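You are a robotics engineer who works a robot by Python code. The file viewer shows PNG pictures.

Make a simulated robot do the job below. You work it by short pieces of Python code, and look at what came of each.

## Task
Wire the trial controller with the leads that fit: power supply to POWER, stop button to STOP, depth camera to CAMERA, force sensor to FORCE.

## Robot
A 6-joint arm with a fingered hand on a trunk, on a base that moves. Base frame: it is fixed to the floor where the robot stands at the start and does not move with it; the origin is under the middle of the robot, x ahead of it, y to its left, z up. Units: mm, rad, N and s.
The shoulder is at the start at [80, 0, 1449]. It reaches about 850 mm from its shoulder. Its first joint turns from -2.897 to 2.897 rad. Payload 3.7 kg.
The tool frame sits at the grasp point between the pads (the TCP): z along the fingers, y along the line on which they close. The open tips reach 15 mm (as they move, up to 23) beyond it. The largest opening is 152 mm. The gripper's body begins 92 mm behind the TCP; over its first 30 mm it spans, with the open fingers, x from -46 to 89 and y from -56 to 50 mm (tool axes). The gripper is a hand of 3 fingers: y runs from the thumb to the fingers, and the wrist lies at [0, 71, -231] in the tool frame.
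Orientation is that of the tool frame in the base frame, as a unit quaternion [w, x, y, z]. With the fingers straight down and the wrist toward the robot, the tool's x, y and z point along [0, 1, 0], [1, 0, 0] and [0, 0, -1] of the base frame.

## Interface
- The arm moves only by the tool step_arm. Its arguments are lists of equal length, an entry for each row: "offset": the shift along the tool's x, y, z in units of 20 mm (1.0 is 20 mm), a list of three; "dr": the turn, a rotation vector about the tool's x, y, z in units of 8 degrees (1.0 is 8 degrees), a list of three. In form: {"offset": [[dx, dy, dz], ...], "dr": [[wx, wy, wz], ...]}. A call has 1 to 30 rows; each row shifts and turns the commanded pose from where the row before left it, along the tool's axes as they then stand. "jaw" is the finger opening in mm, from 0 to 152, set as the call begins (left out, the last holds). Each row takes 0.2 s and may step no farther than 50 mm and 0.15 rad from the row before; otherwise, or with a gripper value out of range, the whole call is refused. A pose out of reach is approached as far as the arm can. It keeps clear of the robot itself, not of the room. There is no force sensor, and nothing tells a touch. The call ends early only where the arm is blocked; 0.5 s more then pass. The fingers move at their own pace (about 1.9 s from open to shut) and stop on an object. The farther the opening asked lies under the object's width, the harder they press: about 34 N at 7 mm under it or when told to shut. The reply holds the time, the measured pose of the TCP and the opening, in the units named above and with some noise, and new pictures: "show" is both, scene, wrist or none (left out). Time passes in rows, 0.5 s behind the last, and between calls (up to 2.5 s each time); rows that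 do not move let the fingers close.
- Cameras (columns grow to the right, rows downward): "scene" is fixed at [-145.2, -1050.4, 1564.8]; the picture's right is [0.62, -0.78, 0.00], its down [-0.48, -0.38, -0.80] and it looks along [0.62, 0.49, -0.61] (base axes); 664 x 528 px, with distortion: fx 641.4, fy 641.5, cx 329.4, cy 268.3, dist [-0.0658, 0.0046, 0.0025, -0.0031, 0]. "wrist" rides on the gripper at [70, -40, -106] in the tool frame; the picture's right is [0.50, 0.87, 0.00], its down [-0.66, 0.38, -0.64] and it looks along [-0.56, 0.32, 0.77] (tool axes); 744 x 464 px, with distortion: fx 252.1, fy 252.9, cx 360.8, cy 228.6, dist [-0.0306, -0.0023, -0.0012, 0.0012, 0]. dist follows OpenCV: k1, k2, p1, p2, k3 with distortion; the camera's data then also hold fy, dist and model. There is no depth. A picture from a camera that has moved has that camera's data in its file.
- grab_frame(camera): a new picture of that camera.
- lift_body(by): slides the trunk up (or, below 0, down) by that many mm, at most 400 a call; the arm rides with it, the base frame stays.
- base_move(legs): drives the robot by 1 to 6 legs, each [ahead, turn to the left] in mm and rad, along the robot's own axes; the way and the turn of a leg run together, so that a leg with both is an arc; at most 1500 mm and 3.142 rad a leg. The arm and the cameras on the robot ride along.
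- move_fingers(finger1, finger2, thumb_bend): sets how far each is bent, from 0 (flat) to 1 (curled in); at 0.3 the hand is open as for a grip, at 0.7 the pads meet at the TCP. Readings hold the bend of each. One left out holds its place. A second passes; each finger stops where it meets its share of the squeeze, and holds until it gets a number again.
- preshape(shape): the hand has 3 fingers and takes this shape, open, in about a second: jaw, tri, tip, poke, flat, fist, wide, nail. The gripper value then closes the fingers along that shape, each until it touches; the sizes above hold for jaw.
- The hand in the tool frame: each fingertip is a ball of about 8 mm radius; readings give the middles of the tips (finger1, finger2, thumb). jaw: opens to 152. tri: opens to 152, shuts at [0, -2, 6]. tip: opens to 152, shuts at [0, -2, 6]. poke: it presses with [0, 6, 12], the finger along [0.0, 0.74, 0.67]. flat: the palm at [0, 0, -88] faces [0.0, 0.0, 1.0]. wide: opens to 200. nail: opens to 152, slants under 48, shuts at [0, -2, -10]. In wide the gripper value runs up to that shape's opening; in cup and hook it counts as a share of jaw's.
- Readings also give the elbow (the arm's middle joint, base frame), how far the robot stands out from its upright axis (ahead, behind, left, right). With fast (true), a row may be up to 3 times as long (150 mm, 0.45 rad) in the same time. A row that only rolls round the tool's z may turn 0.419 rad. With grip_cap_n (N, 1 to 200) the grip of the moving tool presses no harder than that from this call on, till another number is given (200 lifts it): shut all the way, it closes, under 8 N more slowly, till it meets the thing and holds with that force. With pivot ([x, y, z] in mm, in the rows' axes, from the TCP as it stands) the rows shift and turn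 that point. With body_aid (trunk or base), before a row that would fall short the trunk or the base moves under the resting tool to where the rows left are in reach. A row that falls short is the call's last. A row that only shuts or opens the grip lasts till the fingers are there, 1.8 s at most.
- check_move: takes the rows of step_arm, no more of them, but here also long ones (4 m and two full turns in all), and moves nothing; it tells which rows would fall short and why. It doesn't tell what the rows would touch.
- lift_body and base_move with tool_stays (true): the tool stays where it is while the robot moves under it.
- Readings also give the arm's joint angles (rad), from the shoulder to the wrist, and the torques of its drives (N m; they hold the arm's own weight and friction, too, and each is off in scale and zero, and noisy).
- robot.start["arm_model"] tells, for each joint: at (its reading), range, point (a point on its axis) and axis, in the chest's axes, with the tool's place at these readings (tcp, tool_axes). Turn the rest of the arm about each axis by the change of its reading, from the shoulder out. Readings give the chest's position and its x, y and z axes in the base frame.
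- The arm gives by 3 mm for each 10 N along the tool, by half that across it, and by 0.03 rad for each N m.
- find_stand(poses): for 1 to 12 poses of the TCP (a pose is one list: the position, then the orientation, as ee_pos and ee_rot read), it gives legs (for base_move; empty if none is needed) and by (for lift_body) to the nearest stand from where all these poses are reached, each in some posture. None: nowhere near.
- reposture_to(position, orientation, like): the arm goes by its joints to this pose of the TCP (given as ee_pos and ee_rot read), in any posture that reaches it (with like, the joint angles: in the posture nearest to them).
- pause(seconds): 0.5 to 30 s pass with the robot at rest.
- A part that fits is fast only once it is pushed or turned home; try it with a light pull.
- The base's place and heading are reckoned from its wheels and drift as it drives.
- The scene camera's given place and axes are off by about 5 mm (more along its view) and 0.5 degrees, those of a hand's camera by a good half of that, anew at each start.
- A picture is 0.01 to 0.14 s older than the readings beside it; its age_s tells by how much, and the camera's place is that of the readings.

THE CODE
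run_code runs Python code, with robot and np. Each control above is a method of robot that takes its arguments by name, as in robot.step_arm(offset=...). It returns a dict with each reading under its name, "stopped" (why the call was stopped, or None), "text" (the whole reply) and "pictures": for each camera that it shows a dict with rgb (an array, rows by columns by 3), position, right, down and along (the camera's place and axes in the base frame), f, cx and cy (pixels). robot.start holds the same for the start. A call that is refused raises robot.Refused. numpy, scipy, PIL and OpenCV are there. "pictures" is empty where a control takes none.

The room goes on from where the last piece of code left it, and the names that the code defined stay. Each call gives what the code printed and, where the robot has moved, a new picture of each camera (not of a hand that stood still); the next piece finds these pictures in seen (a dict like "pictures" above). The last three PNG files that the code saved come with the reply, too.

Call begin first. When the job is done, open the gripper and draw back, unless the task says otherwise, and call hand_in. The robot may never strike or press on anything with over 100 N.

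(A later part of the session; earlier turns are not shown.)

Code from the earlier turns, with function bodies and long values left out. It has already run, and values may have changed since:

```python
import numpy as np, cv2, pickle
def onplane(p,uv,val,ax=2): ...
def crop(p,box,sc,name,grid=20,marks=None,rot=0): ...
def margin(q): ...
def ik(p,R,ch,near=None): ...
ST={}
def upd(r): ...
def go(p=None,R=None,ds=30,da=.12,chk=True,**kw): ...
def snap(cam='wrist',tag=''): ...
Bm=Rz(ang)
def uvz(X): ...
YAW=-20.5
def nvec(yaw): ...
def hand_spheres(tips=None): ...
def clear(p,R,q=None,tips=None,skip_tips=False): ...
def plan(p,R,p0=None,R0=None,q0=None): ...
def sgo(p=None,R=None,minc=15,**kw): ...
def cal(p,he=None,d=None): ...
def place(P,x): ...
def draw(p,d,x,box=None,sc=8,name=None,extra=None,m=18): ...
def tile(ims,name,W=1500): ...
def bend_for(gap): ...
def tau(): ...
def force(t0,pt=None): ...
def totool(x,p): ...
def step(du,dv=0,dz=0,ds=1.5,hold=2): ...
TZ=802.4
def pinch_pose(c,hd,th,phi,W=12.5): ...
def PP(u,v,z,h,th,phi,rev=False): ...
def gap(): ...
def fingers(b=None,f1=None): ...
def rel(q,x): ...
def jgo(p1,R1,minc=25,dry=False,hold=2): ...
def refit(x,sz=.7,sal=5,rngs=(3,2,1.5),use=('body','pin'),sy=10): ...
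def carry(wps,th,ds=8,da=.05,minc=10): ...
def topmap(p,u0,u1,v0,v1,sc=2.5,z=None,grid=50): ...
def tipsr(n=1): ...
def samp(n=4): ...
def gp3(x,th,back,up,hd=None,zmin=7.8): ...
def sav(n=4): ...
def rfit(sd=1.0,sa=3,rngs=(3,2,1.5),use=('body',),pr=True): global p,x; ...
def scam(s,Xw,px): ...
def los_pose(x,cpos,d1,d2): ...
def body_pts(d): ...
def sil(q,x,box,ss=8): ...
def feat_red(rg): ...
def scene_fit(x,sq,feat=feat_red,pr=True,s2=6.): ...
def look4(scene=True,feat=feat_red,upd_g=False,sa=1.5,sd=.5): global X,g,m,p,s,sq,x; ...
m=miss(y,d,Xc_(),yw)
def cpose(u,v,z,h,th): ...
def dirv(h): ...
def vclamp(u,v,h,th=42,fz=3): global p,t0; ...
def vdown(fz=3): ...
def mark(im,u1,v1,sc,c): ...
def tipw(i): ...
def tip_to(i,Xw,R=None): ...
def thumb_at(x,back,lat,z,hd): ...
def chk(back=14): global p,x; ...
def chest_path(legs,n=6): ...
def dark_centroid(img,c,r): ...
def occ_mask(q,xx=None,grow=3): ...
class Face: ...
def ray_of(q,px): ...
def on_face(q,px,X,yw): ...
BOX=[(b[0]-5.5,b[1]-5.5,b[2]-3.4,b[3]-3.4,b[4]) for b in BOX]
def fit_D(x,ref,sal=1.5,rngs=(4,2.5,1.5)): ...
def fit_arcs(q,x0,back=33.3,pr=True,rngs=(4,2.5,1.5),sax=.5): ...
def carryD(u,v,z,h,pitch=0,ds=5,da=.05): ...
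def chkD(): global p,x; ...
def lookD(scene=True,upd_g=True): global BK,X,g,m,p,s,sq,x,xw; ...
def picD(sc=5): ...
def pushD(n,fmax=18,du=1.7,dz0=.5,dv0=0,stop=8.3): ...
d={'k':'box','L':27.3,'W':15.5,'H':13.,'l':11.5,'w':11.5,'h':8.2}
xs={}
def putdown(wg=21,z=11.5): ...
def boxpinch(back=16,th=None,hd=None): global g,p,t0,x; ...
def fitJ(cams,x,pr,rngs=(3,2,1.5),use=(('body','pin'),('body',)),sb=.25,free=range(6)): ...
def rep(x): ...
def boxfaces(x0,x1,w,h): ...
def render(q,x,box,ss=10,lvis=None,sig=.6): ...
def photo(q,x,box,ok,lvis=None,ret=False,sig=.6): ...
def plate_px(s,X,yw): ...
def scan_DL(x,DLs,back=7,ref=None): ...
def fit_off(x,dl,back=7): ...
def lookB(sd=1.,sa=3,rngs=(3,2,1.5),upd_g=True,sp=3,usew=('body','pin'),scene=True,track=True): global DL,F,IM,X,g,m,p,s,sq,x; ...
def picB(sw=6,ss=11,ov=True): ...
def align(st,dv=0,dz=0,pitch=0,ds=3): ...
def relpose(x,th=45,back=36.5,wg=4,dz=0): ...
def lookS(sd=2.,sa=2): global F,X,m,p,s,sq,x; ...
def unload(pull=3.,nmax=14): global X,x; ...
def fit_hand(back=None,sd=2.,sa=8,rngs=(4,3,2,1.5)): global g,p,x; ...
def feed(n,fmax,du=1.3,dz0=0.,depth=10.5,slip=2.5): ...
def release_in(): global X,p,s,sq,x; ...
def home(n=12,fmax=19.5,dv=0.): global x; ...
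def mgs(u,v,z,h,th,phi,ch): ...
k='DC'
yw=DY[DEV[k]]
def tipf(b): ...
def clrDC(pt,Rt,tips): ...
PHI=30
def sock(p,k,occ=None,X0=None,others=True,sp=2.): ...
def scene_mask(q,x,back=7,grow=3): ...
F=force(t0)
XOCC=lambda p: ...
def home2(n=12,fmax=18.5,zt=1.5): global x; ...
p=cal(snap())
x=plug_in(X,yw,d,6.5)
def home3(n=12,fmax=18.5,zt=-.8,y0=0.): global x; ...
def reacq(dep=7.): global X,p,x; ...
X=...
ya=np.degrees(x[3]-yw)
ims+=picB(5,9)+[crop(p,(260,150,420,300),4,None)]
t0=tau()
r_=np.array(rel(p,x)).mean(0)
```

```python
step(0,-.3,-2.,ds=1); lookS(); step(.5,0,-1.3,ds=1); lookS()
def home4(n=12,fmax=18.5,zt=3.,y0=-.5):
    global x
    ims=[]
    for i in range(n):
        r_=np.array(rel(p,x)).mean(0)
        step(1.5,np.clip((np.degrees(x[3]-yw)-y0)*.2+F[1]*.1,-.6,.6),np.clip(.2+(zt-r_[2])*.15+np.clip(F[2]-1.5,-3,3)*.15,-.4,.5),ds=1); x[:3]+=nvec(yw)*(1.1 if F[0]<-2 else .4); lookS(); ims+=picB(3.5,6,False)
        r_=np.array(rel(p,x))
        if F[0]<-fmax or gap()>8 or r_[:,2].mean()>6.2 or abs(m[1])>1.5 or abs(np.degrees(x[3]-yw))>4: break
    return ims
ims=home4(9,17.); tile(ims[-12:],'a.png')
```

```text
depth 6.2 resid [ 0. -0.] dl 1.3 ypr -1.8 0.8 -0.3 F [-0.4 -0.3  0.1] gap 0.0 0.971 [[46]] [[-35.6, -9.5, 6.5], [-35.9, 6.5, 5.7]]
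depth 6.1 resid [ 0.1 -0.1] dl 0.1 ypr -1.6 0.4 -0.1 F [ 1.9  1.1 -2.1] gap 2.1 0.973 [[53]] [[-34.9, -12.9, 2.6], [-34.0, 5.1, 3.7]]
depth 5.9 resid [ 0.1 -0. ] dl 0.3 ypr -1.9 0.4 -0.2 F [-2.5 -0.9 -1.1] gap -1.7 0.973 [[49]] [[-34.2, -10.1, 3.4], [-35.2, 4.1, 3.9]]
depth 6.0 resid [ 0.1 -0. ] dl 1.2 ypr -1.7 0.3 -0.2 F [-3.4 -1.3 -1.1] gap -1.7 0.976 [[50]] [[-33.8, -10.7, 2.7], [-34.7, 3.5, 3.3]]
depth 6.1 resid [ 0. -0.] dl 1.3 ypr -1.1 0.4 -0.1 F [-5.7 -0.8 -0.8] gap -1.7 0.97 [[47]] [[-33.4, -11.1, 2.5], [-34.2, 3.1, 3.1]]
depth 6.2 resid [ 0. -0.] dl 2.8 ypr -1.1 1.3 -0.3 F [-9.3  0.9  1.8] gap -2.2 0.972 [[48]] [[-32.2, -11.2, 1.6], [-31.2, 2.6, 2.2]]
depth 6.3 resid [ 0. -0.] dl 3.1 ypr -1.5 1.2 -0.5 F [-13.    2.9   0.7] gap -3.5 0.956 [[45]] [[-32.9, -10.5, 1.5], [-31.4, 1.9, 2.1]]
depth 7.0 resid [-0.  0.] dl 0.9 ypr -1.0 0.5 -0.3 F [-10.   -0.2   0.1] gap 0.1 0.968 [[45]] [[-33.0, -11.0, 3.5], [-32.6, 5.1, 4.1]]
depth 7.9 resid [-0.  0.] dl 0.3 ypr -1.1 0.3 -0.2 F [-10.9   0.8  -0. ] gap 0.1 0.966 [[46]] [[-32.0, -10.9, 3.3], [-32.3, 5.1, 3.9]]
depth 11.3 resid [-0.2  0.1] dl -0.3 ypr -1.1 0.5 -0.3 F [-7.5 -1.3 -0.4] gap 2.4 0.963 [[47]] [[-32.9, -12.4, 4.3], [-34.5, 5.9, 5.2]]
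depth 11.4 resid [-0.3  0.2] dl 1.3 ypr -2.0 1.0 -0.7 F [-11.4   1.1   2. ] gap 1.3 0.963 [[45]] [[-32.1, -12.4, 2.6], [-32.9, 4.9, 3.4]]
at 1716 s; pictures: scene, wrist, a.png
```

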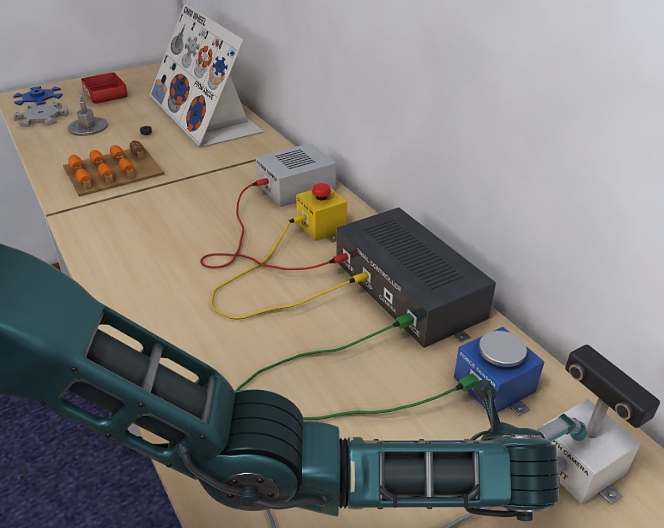

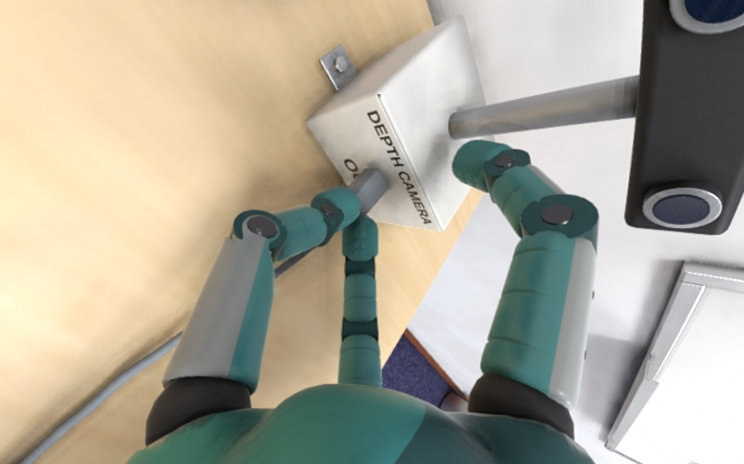

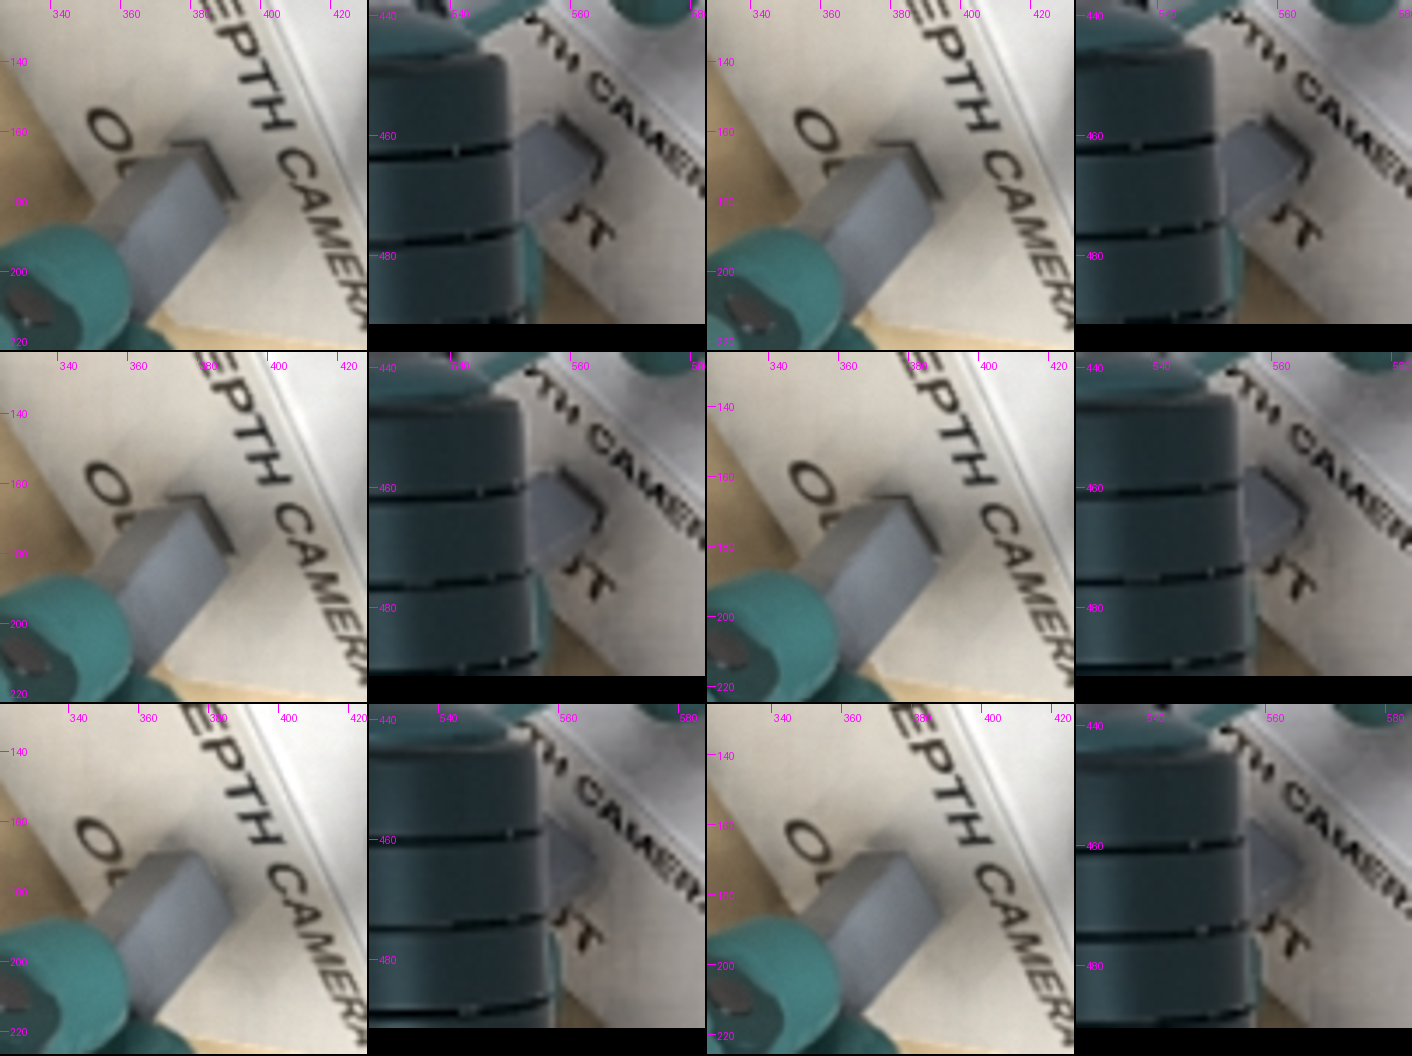

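```python
ims=home4(3,16.)[-2:]
def pulltest(th=49,back=20):
    global x,X,t0
    for i in range(12):
        step(-1.7,0,-.1,ds=1); X=X-nvec(yw)*1.2; F_=force(t0)
        if F_[0]>-1.2: break
    step(-2.5,0,0); fingers(bend_for(26)); reacq(11.3)
    pt,Rt=pinch_pose(place(np.array([[-back,0,0.]]),x)[0],yw,th,PHI,13); print(plan(pt,Rt), clrDC(pt,Rt,None) if k=='DC' else '')
    sgo(pt,Rt,ds=3,minc=1,hold=2); fingers(bend_for(19)); lookS(); t0=tau()
    go(hold=1,grip_cap_n=12); fingers(.72); upd(robot.pause(seconds=.5)); lookS(); t0=tau(); ims=picB(4,7,False)
    for i in range(4):
        step(-1.3,0,0,ds=1); x[:3]-=nvec(yw); X=X-nvec(yw); lookS()
        if F[0]>3.: break
    ims+=picB(4,7,False); step(1.1*(i+1),0,0,ds=1); x[:3]+=nvec(yw)*(i+1)*.8; X=X+nvec(yw)*(i+1)*.8
    fingers(bend_for(26)); go(hold=1,grip_cap_n=200); reacq(11.3); return ims+picB(4,7,False)
ims+=pulltest(); tile(ims,'a.png',W=1700)
```

```text
depth 11.3 resid [-0.3  0.2] dl 0.9 ypr -2.3 0.7 -0.8 F [-13.4   1.5   1.4] gap 1.0 0.958 [[46]] [[-32.5, -12.2, 3.1], [-32.9, 4.8, 3.3]]
depth 11.5 resid [-0.4  0.2] dl 0.8 ypr -2.3 0.7 -0.8 F [-17.    1.7   0.6] gap 1.0 0.946 [[46]] [[-32.5, -12.2, 3.2], [-32.9, 4.8, 3.5]]
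depth 10.9 resid [-0.3  0.2] dl 0.0 ypr -1.4 0.9 -0.3 F [ 0.5  0.4 -0.9] gap 27.5 0.973 [[67]] [[-42.4, -24.7, -2.0], [-43.7, 18.7, -2.7]]
(np.float64(0.4992567059704136), np.float64(-7.020355243785161), array([ 0.505,  0.747,  0.   ,  0.744,  0.733, -1.467,  0.195])) [13, 5, 30]
Traceback (most recent call last):
  File "code312", line 16, in <module>
    ims+=pulltest(); tile(ims,'a.png',W=1700)
         ~~~~~~~~^^
  File "code312", line 9, in pulltest
    sgo(pt,Rt,ds=3,minc=1,hold=2); fingers(bend_for(19)); lookS(); t0=tau()
    ~~~^^^^^^^^^^^^^^^^^^^^^^^^^^
RuntimeError: unsafe (np.float64(0.4992567059704136), np.float64(-7.020355243785161), array([ 0.505,  0.747,  0.   ,  0.744,  0.733, -1.467,  0.195]))
at 1726 s; pictures: scene, wrist
```

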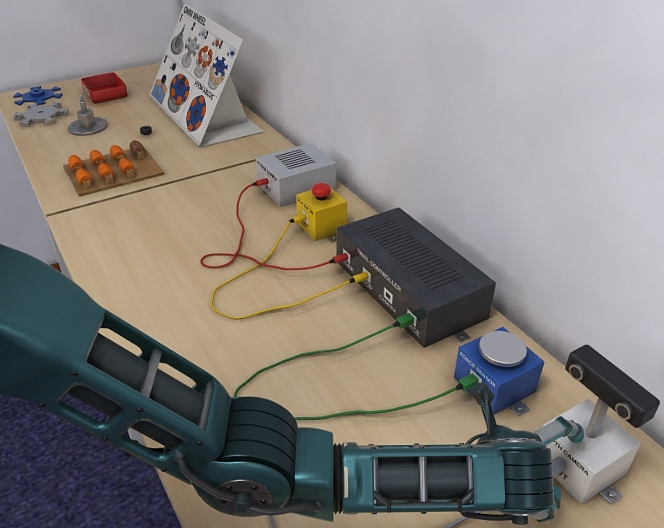

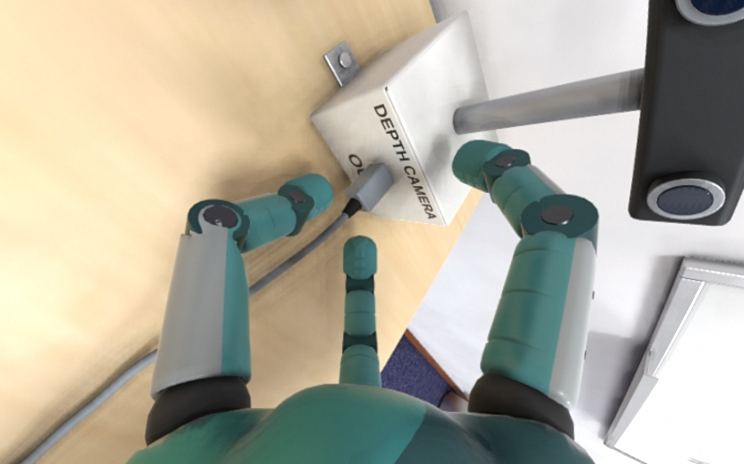

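```python
Mx=np.c_[nvec(yw),np.cross([0,0,1],nvec(yw)),[0,0,1.]]
print(((onplane(p,[(452.5,120),(458,107),(457,133)],X[2]+29.5)-X)@Mx).round(1))
T0=np.array(ST['r']['fingertips'])
for th in (49,53,56):
  for b in (.42,.46):
    T=T0.copy(); T[0]=tipf(b); pt,Rt=pinch_pose(place(np.array([[-22,0,0.]]),x)[0],yw,th,PHI,13); print(th,b,clrDC(pt,Rt,T),((pt+Rt@T[0]-X)@Mx).round(0),round(clear(pt,Rt,tips=T)),mgs(*uvz(place(np.array([[-22,0,0.]]),x)[0]),-1,th,30,ST['ch']))
tile([crop(p,(400,70,520,200),6,None)]+picB(5,9,False),'a.png',W=1800)
```

```text
[[41.3  3.7 29.5]
 [51.   6.3 29.5]
 [41.5 -5.3 29.5]]
49 0.42 [14, 8, 31] [23.  1. 53.] -5 0.53
49 0.46 [8, 13, 35] [18.  1. 47.] 0 0.53
53 0.42 [17, 11, 34] [20.  1. 56.] -1 0.56
53 0.46 [11, 16, 39] [15.  1. 50.] 4 0.56
56 0.42 [19, 14, 35] [17.  1. 58.] 2 0.59
56 0.46 [13, 19, 40] [12.  1. 52.] 6 0.59
at 1726 s; pictures: a.png
```

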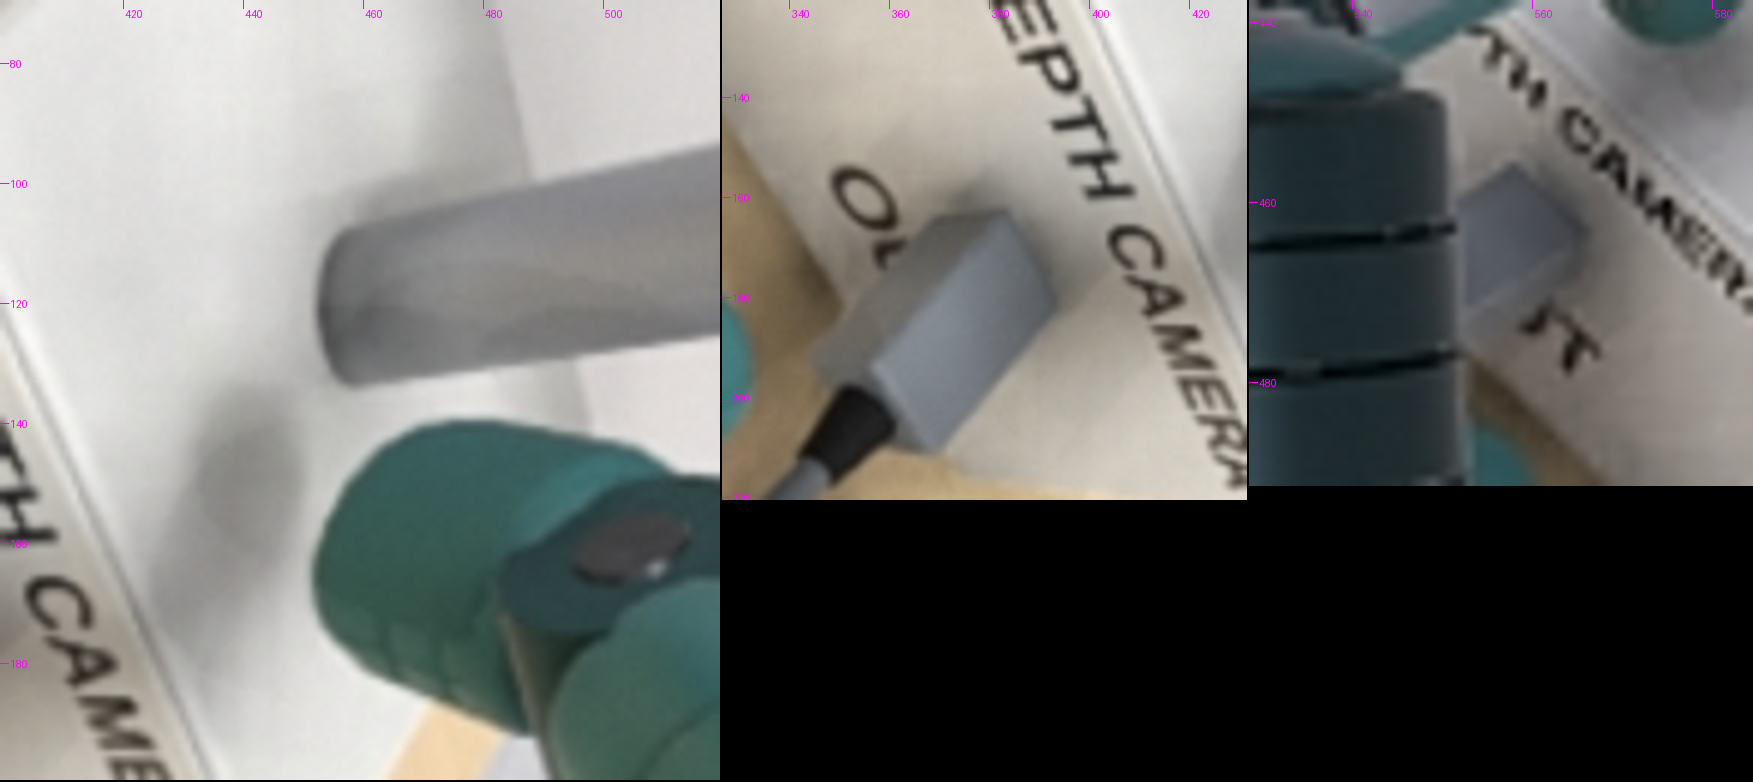

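```python
print(BOX)
T=T0.copy(); T[0]=tipf(.45); pt,Rt=pinch_pose(place(np.array([[-22,0,0.]]),x)[0],yw,55,PHI,13)
C,rad=hand_spheres(T); U=(pt+C@Rt.T)@Bm
for b in BOX:
    u0,u1,v0,v1,z1=b; dd=np.linalg.norm(np.c_[np.maximum(0,np.maximum(u0-U[:,0],U[:,0]-u1)),np.maximum(0,np.maximum(v0-U[:,1],U[:,1]-v1)),np.maximum(0,U[:,2]-z1)],axis=1)-rad; print(b,dd.argmin(),dd.min().round())
print((U[:,2]-rad-TZ).min(),uvz(X))
```

```text
[(np.float64(788.429874060871), np.float64(934.429874060871), np.float64(83.61676056056024), np.float64(197.61676056056024), np.float64(872.9026156462105)), (np.float64(784.1511145372572), np.float64(865.1511145372572), np.float64(-80.25940933489423), np.float64(1.7405906651057692), np.float64(873.9026156462105)), (np.float64(769.9579491860877), np.float64(862.9579491860877), np.float64(-625.9253300759792), np.float64(-531.9253300759792), np.float64(886.9026156462105)), (np.float64(764.7756953394314), np.float64(857.7756953394314), np.float64(-805.4256384999019), np.float64(-711.4256384999019), np.float64(872.9026156462105)), (np.float64(780.0683944539817), np.float64(926.0683944539817), np.float64(-244.17985944533086), np.float64(-164.17985944533086), np.float64(881.9026156462105)), (760, 858, -812, -712, 870), (803, 828, -774, -750, 950), (900, 901, -818, -685, 900), (np.float64(803.1511145372572), np.float64(847.1511145372572), np.float64(-61.25940933489423), np.float64(-17.25940933489423), np.float64(903.9026156462105)), (np.float64(801.7756953394314), np.float64(820.7756953394314), np.float64(-767.4256384999019), np.float64(-749.4256384999019), np.float64(950.9026156462105)), (np.float64(792.7756953394314), np.float64(827.7756953394314), np.float64(-820.4256384999019), np.float64(-696.4256384999019), np.float64(980.9026156462105)), (np.float64(935.7756953394314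), 1994.5, -3003.4, 2996.6, 3000)]
(np.float64(788.429874060871), np.float64(934.429874060871), np.float64(83.61676056056024), np.float64(197.61676056056024), np.float64(872.9026156462105)) 22 761.0
(np.float64(784.1511145372572), np.float64(865.1511145372572), np.float64(-80.25940933489423), np.float64(1.7405906651057692), np.float64(873.9026156462105)) 22 599.0
(np.float64(769.9579491860877), np.float64(862.9579491860877), np.float64(-625.9253300759792), np.float64(-531.9253300759792), np.float64(886.9026156462105)) 22 104.0
(np.float64(764.7756953394314), np.float64(857.7756953394314), np.float64(-805.4256384999019), np.float64(-711.4256384999019), np.float64(872.9026156462105)) 0 11.0
(np.float64(780.0683944539817), np.float64(926.0683944539817), np.float64(-244.17985944533086), np.float64(-164.17985944533086), np.float64(881.9026156462105)) 22 438.0
(760, 858, -812, -712, 870) 14 11.0
(803, 828, -774, -750, 950) 0 14.0
(900, 901, -818, -685, 900) 0 111.0
(np.float64(803.1511145372572), np.float64(847.1511145372572), np.float64(-61.25940933489423), np.float64(-17.25940933489423), np.float64(903.9026156462105)) 22 619.0
(np.float64(801.7756953394314), np.float64(820.7756953394314), np.float64(-767.4256384999019), np.float64(-749.4256384999019), np.float64(950.9026156462105)) 0 13.0
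(np.float64(792.7756953394314), np.float64(827.7756953394314), np.float64(-820.4256384999019), np.float64(-696.4256384999019), np.float64(980.9026156462105)) 0 4.0
(np.float64(935.7756953394314), 1994.5, -3003.4, 2996.6, 3000) 0 147.0
25.97824324013675 [ 765.7 -760.9  839.7]
at 1726 s; pictures: none, as the robot has not moved
```

```python
BOX[5]=(776.,925,-316,-234,882); BOX[6]=(774.,924,-386,-304,882); BOX[7]=(772.,923,-460,-374,882)
upd(robot.move_fingers(finger1=.45))
def pull2(pt,Rt):
    global x,X,t0
    sgo(pt,Rt,ds=3,da=.04,minc=1,hold=2); fingers(bend_for(19)); reacq(11.3); t0=tau()
    go(hold=1,grip_cap_n=12); fingers(.72); upd(robot.pause(seconds=.5)); lookS(); t0=tau(); ims=picB(4,7,False)
    for i in range(4):
        step(-1.3,0,0,ds=1); x[:3]-=nvec(yw); X=X-nvec(yw); lookS()
        if F[0]>3.: break
    ims+=picB(4,7,False); step(1.1*(i+1),0,0,ds=1); x[:3]+=nvec(yw)*(i+1)*.8; X=X+nvec(yw)*(i+1)*.8
    fingers(bend_for(26)); go(hold=1,grip_cap_n=200); reacq(11.3); return ims+picB(4,7,False)
ims=pull2(pt,Rt); tile(ims,'a.png',W=1700)
```

```text
depth 11.0 resid [-0.1  0.1] dl -0.1 ypr -1.1 0.7 -0.3 F [ 1.7  0.5 -1.4] gap 21.4 0.95 [[45]] [[-23.5, -19.6, -2.3], [-23.9, 17.7, -1.0]]
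depth 11.3 resid [-0.2  0.1] dl 0.3 ypr 0.4 -0.3 -0.0 F [-3.7  2.2  0.6] gap 10.6 0.94 [[26]] [[-21.9, -14.9, -4.8], [-21.0, 11.2, 0.7]]
depth 11.3 resid [-0.2  0.2] dl 0.3 ypr 0.2 -0.2 -0.0 F [ 2.4  0.3 -1. ] gap 10.6 0.938 [[25]] [[-22.1, -14.8, -4.7], [-21.2, 11.2, 0.8]]
depth 11.5 resid [-0.3  0.2] dl 0.5 ypr 0.3 -0.2 -0.1 F [ 4.6  0.4 -0.6] gap 10.6 0.943 [[27]] [[-22.5, -14.8, -4.7], [-21.7, 11.2, 0.8]]
depth 11.2 resid [ 0. -0.] dl 0.1 ypr 1.0 -0.1 0.1 F [ 2.9 -2.3 -0.2] gap 26.8 0.947 [[67]] [[-26.1, -20.4, -4.1], [-24.2, 22.4, -5.0]]
at 1738 s; pictures: scene, wrist, a.png
```

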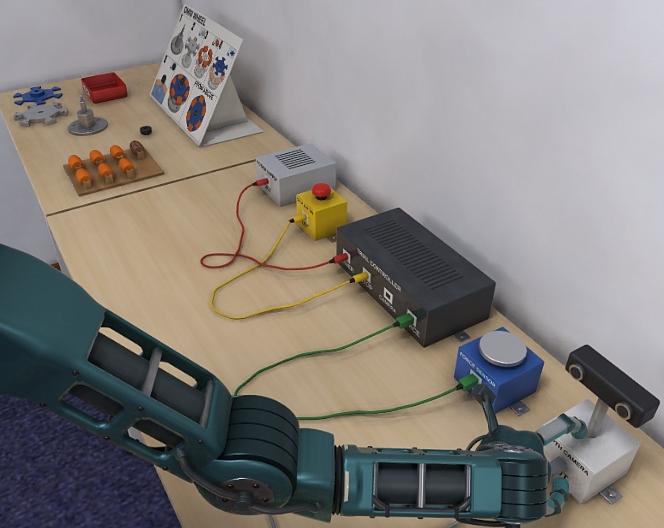

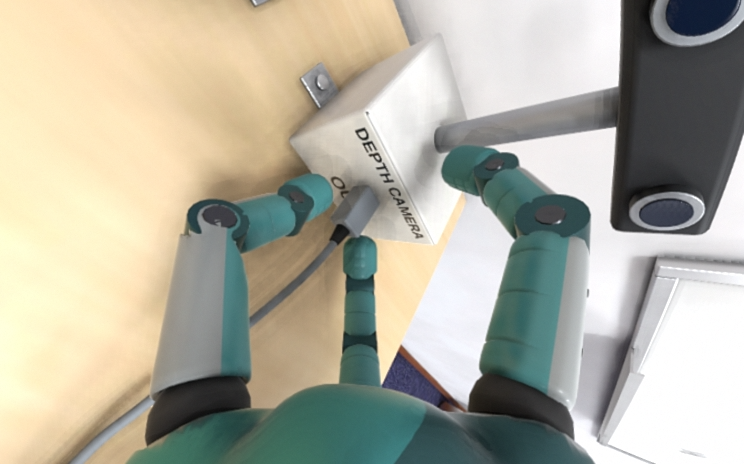

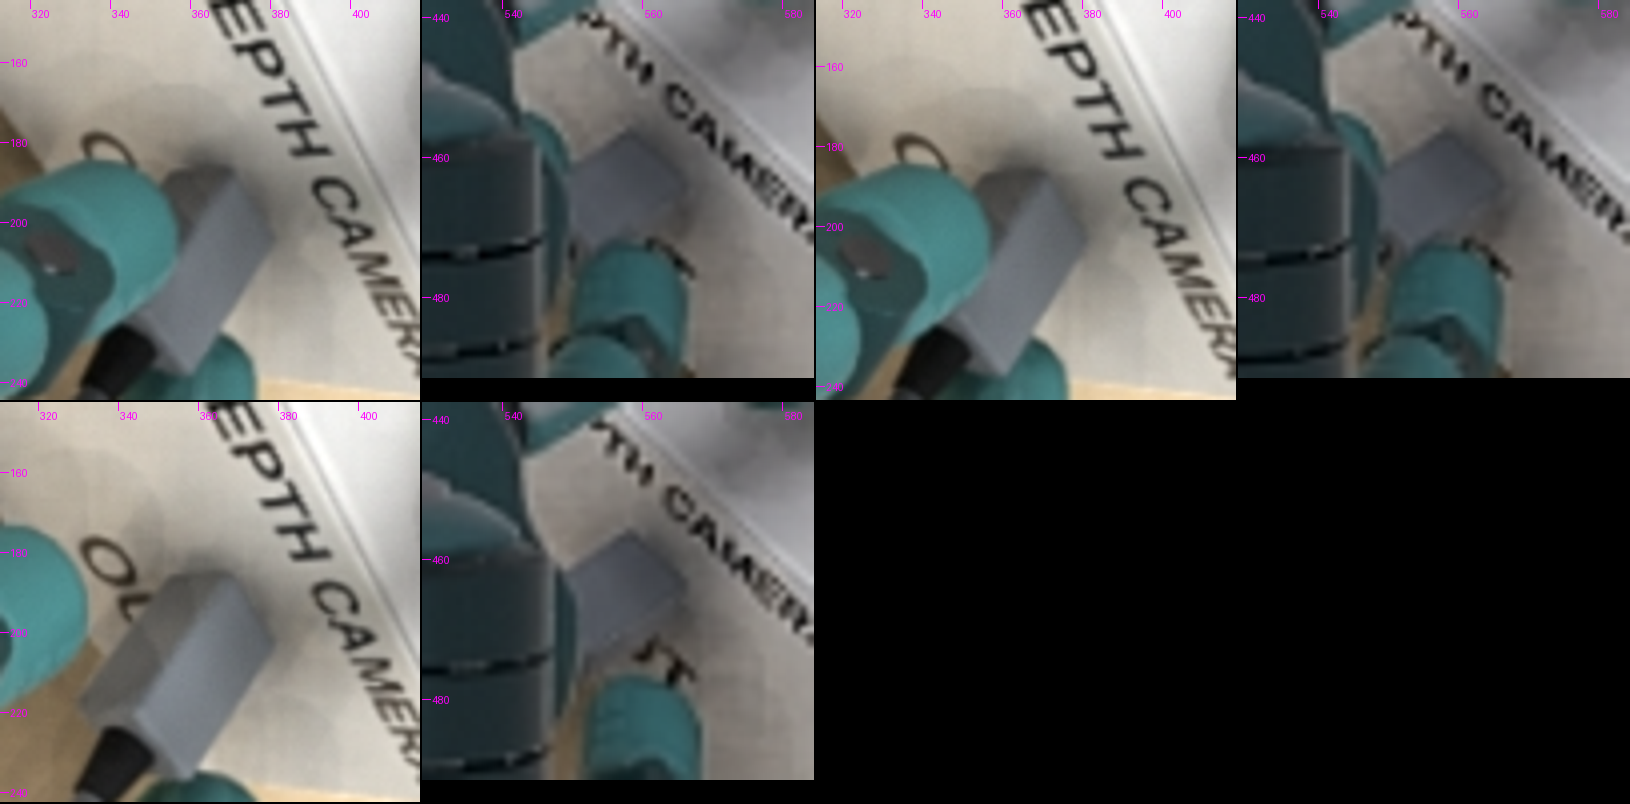

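```python
def pull3():
    global x,X,t0
    fingers(bend_for(19)); t0=tau(); go(hold=1,grip_cap_n=12); fingers(.72); upd(robot.pause(seconds=.5)); lookS()
    for i in range(7):
        step(-1.2,0,0,ds=1); x[:3]-=nvec(yw); X=X-nvec(yw); lookS()
        if F[0]>3. or np.array(rel(p,x))[:,0].mean()<-26: break
    ims=picB(4,7,False); step(1.8,0,0,ds=1); x[:3]+=nvec(yw)*1.5; X=X+nvec(yw)*1.5
    fingers(bend_for(26)); go(hold=1,grip_cap_n=200); reacq(11.3); return ims+picB(4,7,False)
tile(pull3(),'a.png',W=1700)
```

```text
depth 11.2 resid [-0.2  0.1] dl -0.0 ypr 0.3 -0.3 0.1 F [-2.4  2.3 -0.6] gap 12.0 0.94 [[25]] [[-22.0, -15.3, -6.2], [-21.1, 12.0, -0.2]]
depth 11.3 resid [-0.2  0.1] dl 0.1 ypr 0.4 -0.4 -0.0 F [ 1.8  3.6 -1.7] gap 11.6 0.941 [[25]] [[-20.6, -15.1, -5.9], [-21.4, 12.0, -0.3]]
depth 11.3 resid [-0.2  0.1] dl 0.3 ypr 0.6 -0.5 -0.1 F [ 2.4  3.3 -2.2] gap 11.6 0.942 [[26]] [[-20.8, -15.0, -5.7], [-21.5, 12.0, -0.1]]
depth 11.2 resid [-0.2  0.1] dl 0.3 ypr 0.5 -0.4 0.0 F [ 3.4  2.2 -0.2] gap 11.6 0.942 [[27]] [[-20.9, -14.9, -5.7], [-21.7, 12.1, -0.2]]
depth 11.2 resid [ 0. -0.] dl -0.1 ypr 1.1 -0.3 0.1 F [ 1.6  0.5 -1.3] gap 26.2 0.947 [[65]] [[-27.8, -19.0, -3.2], [-27.0, 23.3, -3.2]]
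at 1746 s; pictures: scene, wrist, a.png
```

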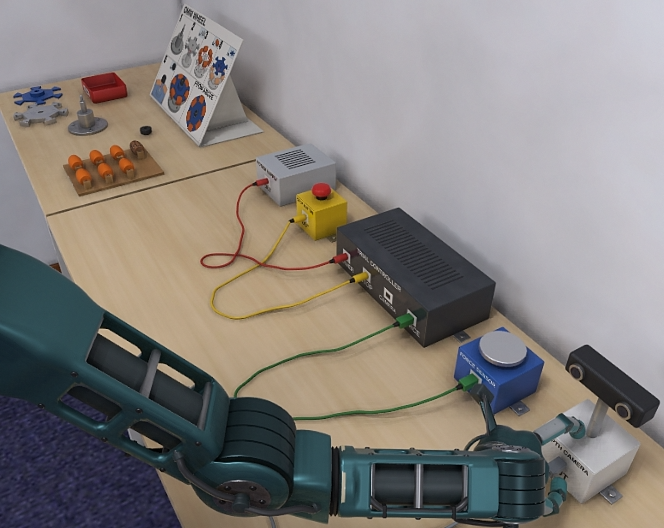

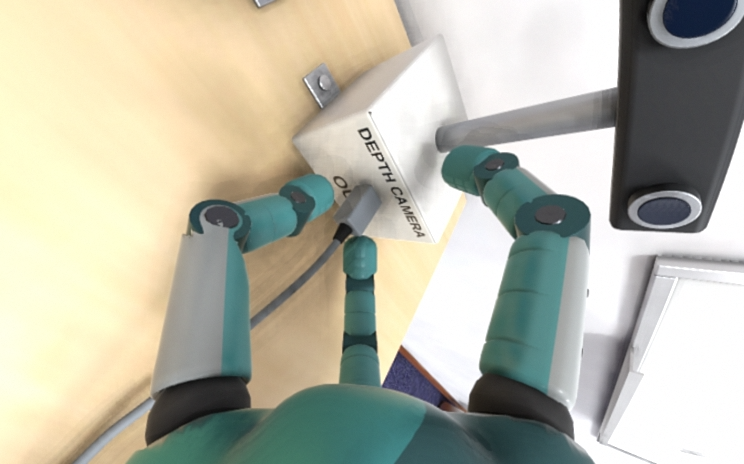

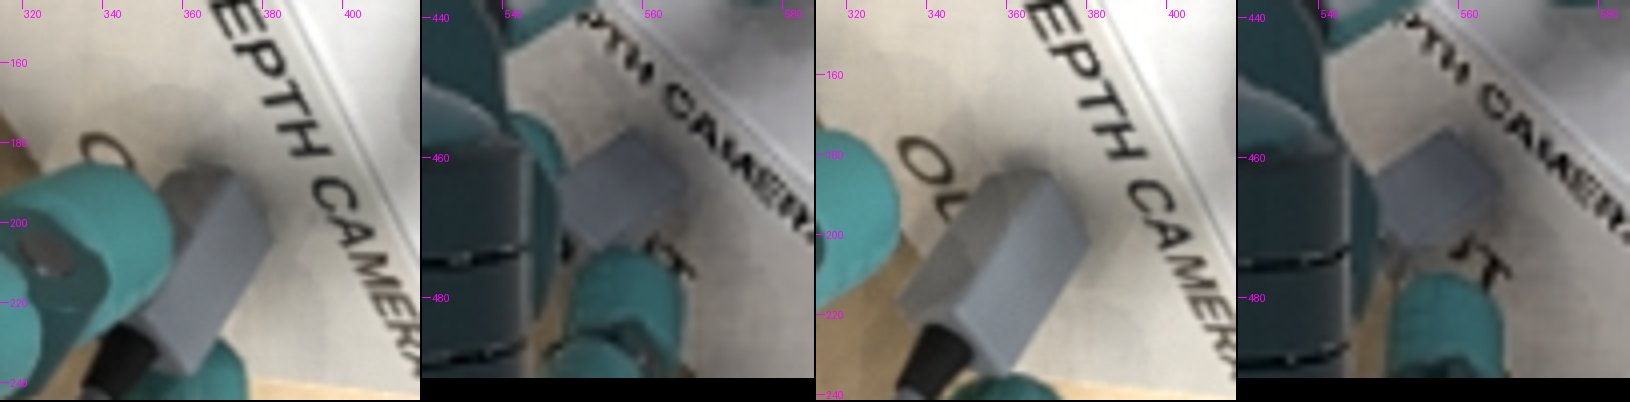

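```python
XDC=X.copy()
sgo(ST['cp']+[0,0,12]-nvec(yw)*22,ds=4,minc=1); sgo(ST['cp']+[0,0,22]-nvec(yw)*45,ds=10,minc=5)
sgo(*PP(600,-700,TZ+100,-15,40,30),ds=15,minc=10)
upd(robot.move_fingers(finger1=.3,finger2=.3,thumb_bend=.3))
s=sav(2); tile([topmap(s,290,850,-800,-200,sc=1.5)],'a.png')
pt,Rt=PP(430,-400,TZ+100,95,32,150); print([round(margin(q),2) for q in ik(pt,Rt,ST['ch'])]); jgo(pt,Rt,dry=True)
```

```text
[np.float64(0.17)]
jgo [ 0.47  0.28  0.    1.89  0.7  -1.94  0.93] [-0.28 -0.05  0.    2.39  0.04 -1.73 -2.26] up 0 clear 71
at 1754 s; pictures: scene, wrist, a.png
```

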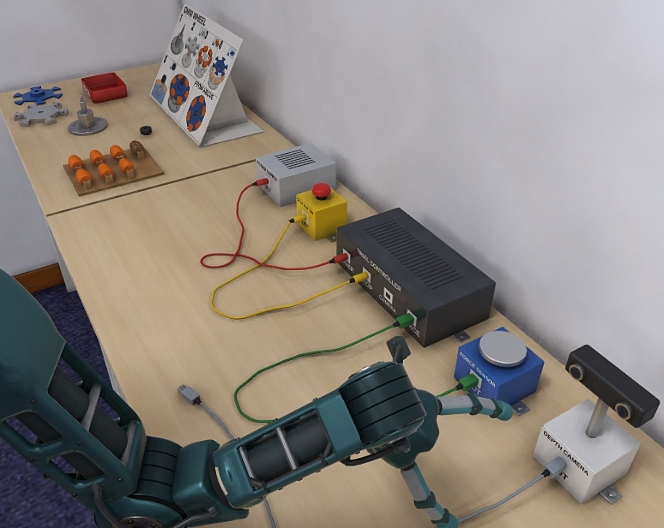

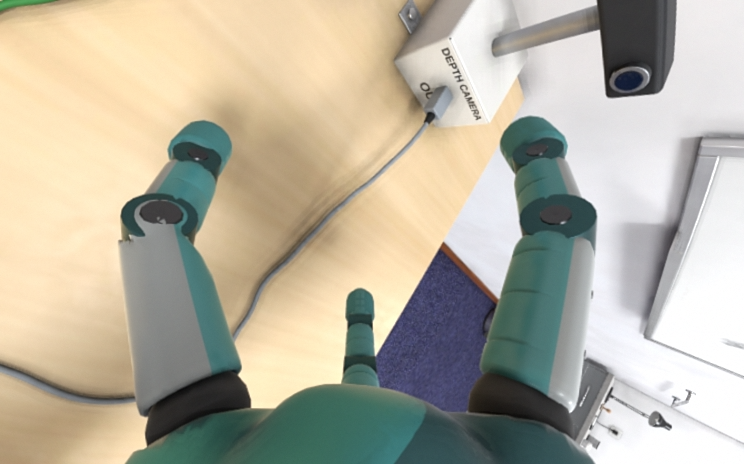

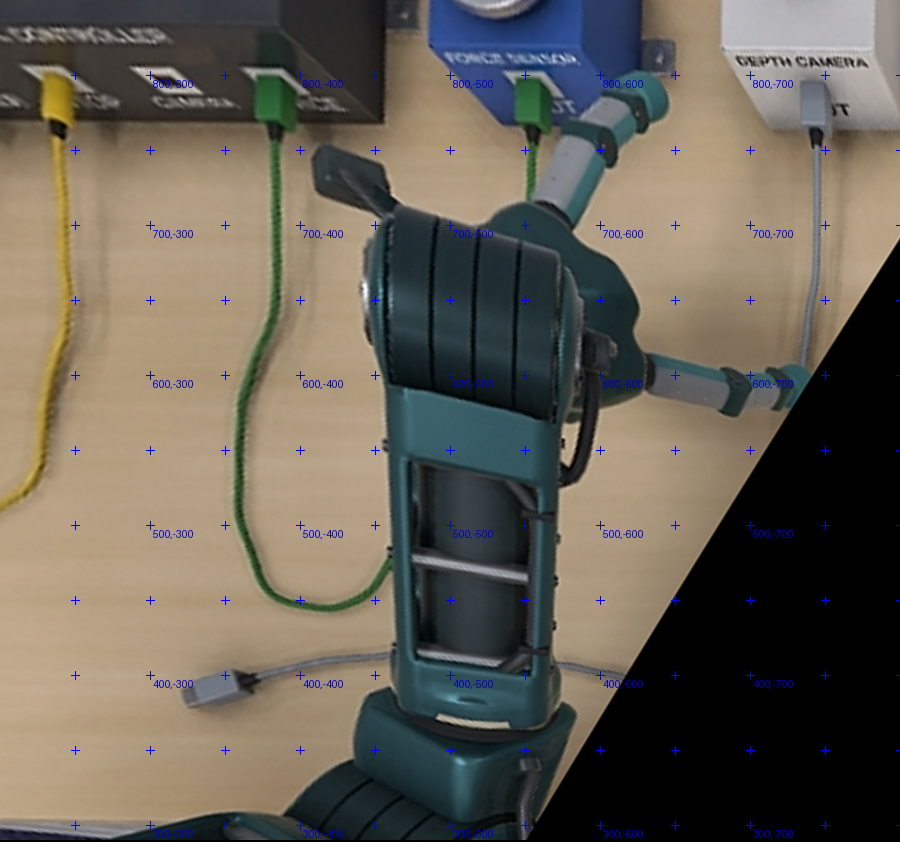

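```python
jgo(pt,Rt); PHI=150; fingers(bend_for(22),0); TH=30; LW['body']=.03; LW['pin']=.03
x=xs['y2'].copy(); x[3]=np.radians(YAW+105)
sgo(*gp3(x,TH,16,35),ds=10,minc=10,hold=2); fingers(bend_for(22))
p=cal(snap()); x=refit(x,rngs=(7,5,3,2,1.5),sy=15); t0=tau()
tile([draw(p,d,x,box=(290,70,440,240),sc=5)],'a.png')
```

```text
jgo [ 0.47  0.28  0.    1.89  0.7  -1.94  0.93] [-0.28 -0.05  0.    2.39  0.04 -1.73 -2.26] up 0 clear 71
[ 397.  -335.8  806.8] yaw 106.3 pitch 0.0 roll 0.0 [69, 18] tips [[-18.8, 22.5, 34.2], [-19.8, -18.5, 34.2]]
at 1770 s; pictures: scene, wrist, a.png
```

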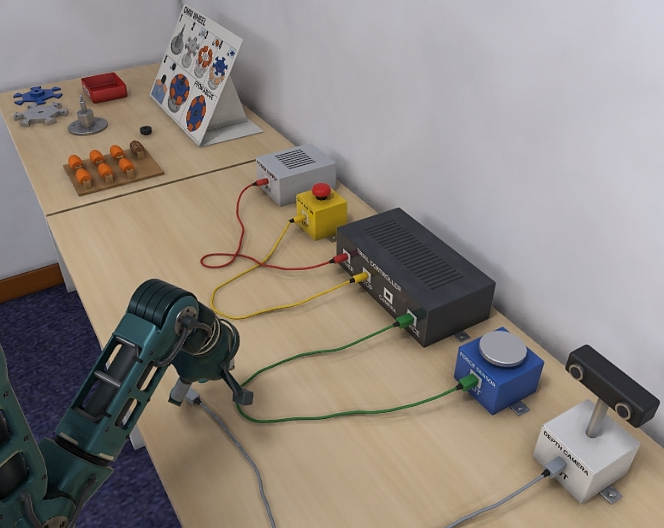

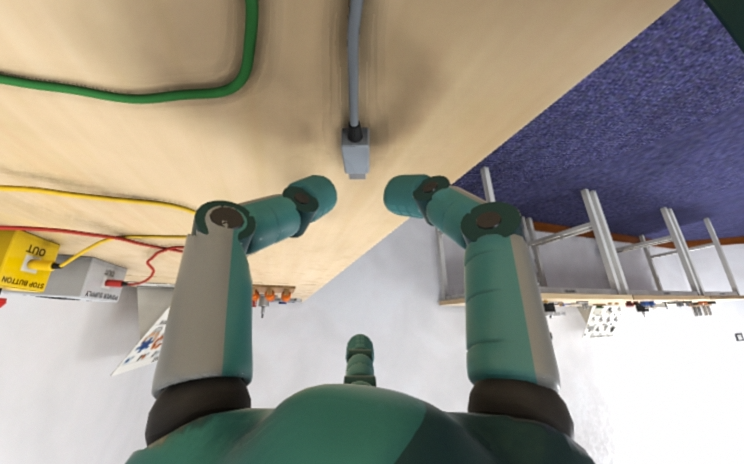

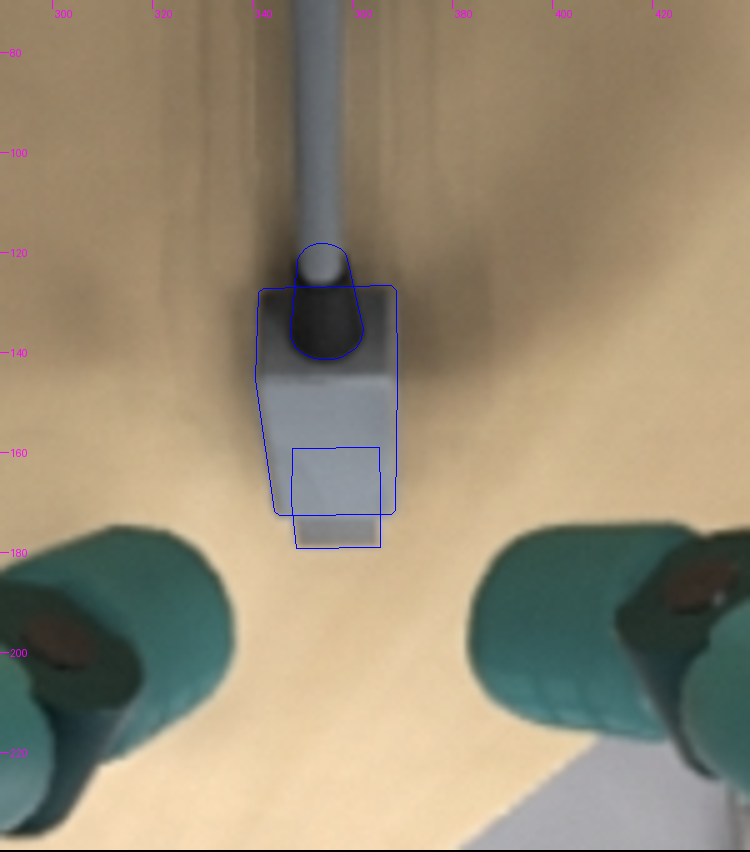

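```python
PBOX=(310,130,420,240); BACK=16
x[2]=TZ+6.5; fingers(bend_for(20.5)); sgo(*gp3(x,TH,15,12),ds=5,minc=2,hold=2); p=cal(snap()); x=refit(x,sal=2,sy=3,sz=.3); t0=tau()
for up in (6,4.3):
    go(*gp3(x,TH,15,up),ds=2,hold=2); F=force(t0); print(up,F)
    if F[2]>3: break
fingers(bend_for(17.5)); print(gap(),force(t0))
go(ST['cp']+[0,0,-1.3 if force(t0)[2]<2 else 0],ds=1,hold=2,grip_cap_n=12); print(force(t0))
fingers(.73); upd(robot.pause(seconds=.5)); print(gap(),force(t0),tipsr())
p=cal(snap()); x=refit(x,sz=1.,sal=2,sy=3); g=totool(x,p); ims=[draw(p,d,x,PBOX,5)]
if 10.5<gap()<14.5:
    go(ST['cp']+[0,0,8],ds=2,hold=2); ims.append(chk(BACK)); g=totool(x,p)
tile(ims,'a.png')
```

```text
[ 396.9 -335.7  807.4] yaw 106.6 pitch 0.0 roll 0.0 [64, 16] tips [[-17.8, 20.1, 10.0], [-18.1, -18.8, 9.9]]
6 [-0.  -0.2  0.1]
4.3 [-0.9 -0.9  1.3]
18.5 [-0.2 -0.8  1.4]
[-0.1  0.5  0.2]
12.7 [ 0.7 -1.   2.8] ([(16.5, 0.0, 7.1), (114.2, -0.0, -11.8), (16.7, 0.3, 7.5)], [0.66, 0.0, 0.67])
[ 396.2 -332.6  805.9] yaw 105.3 pitch 0.0 roll 0.0 [24, 15] tips [[-17.7, 14.1, 3.7], [-17.1, -14.6, 3.1]]
[ 396.5 -332.6  813.9] yaw 104.9 pitch 0.1 roll 0.6 [[-17.7, 14.4, 3.5], [-17.0, -14.3, 3.3]] 12.7
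at 1781 s; pictures: scene, wrist, a.png
```

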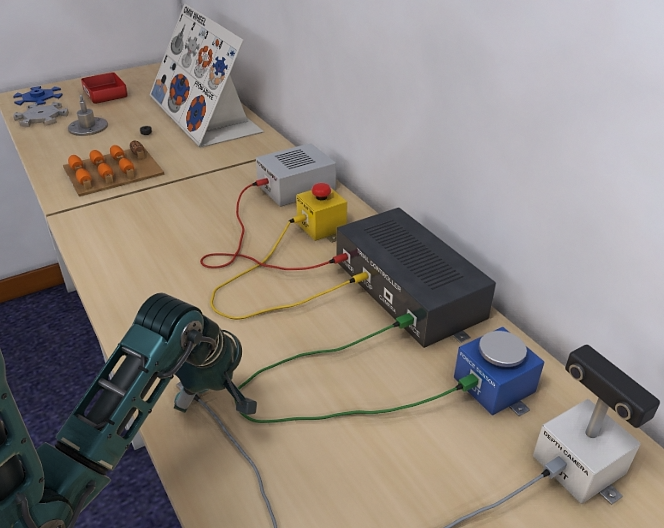

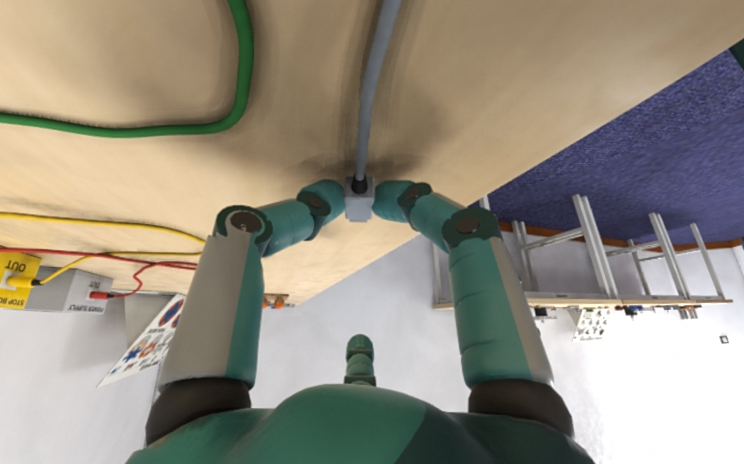

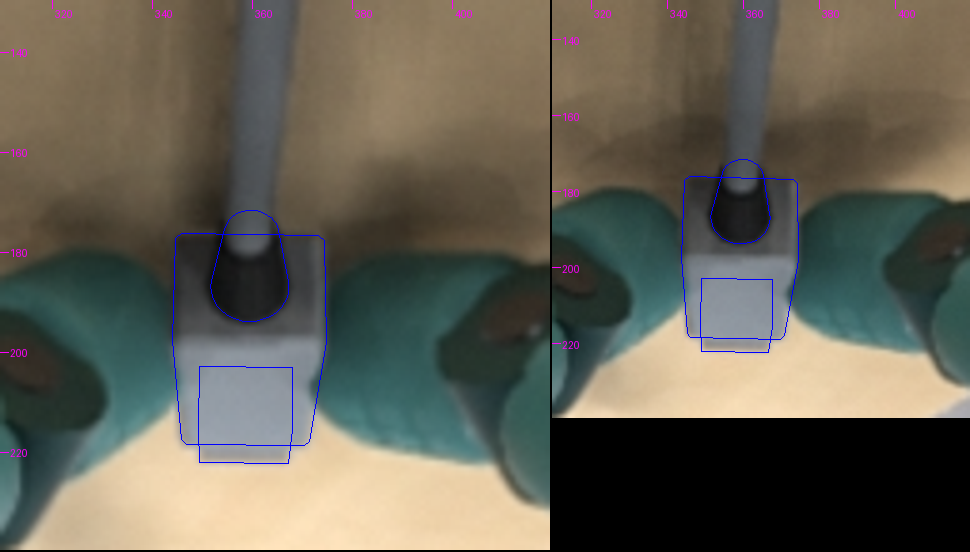

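```python
carry([(405,-348,TZ+40,100),(450,-335,TZ+52,85),(510,-325,TZ+55,62)],TH,minc=3); ims=[chk(BACK)]; g=totool(x,p)
carry([(585,-328,TZ+52,40),(645,-335,TZ+40,20)],TH,minc=3); ims.append(chk(BACK)); g=totool(x,p)
s=sav(1); tile(ims+[topmap(s,300,850,-800,-200,sc=1.5)],'a.png',W=1900)
```

```text
[ 519.1 -308.9  851.4] yaw 61.2 pitch 0.9 roll 1.0 [[-17.8, 14.5, 3.7], [-17.8, -14.8, 3.3]] 13.3
[ 662.6 -329.   836.5] yaw 19.5 pitch 1.4 roll 0.8 [[-17.9, 14.4, 3.8], [-18.1, -14.9, 3.3]] 13.3
at 1792 s; pictures: scene, wrist, a.png
```

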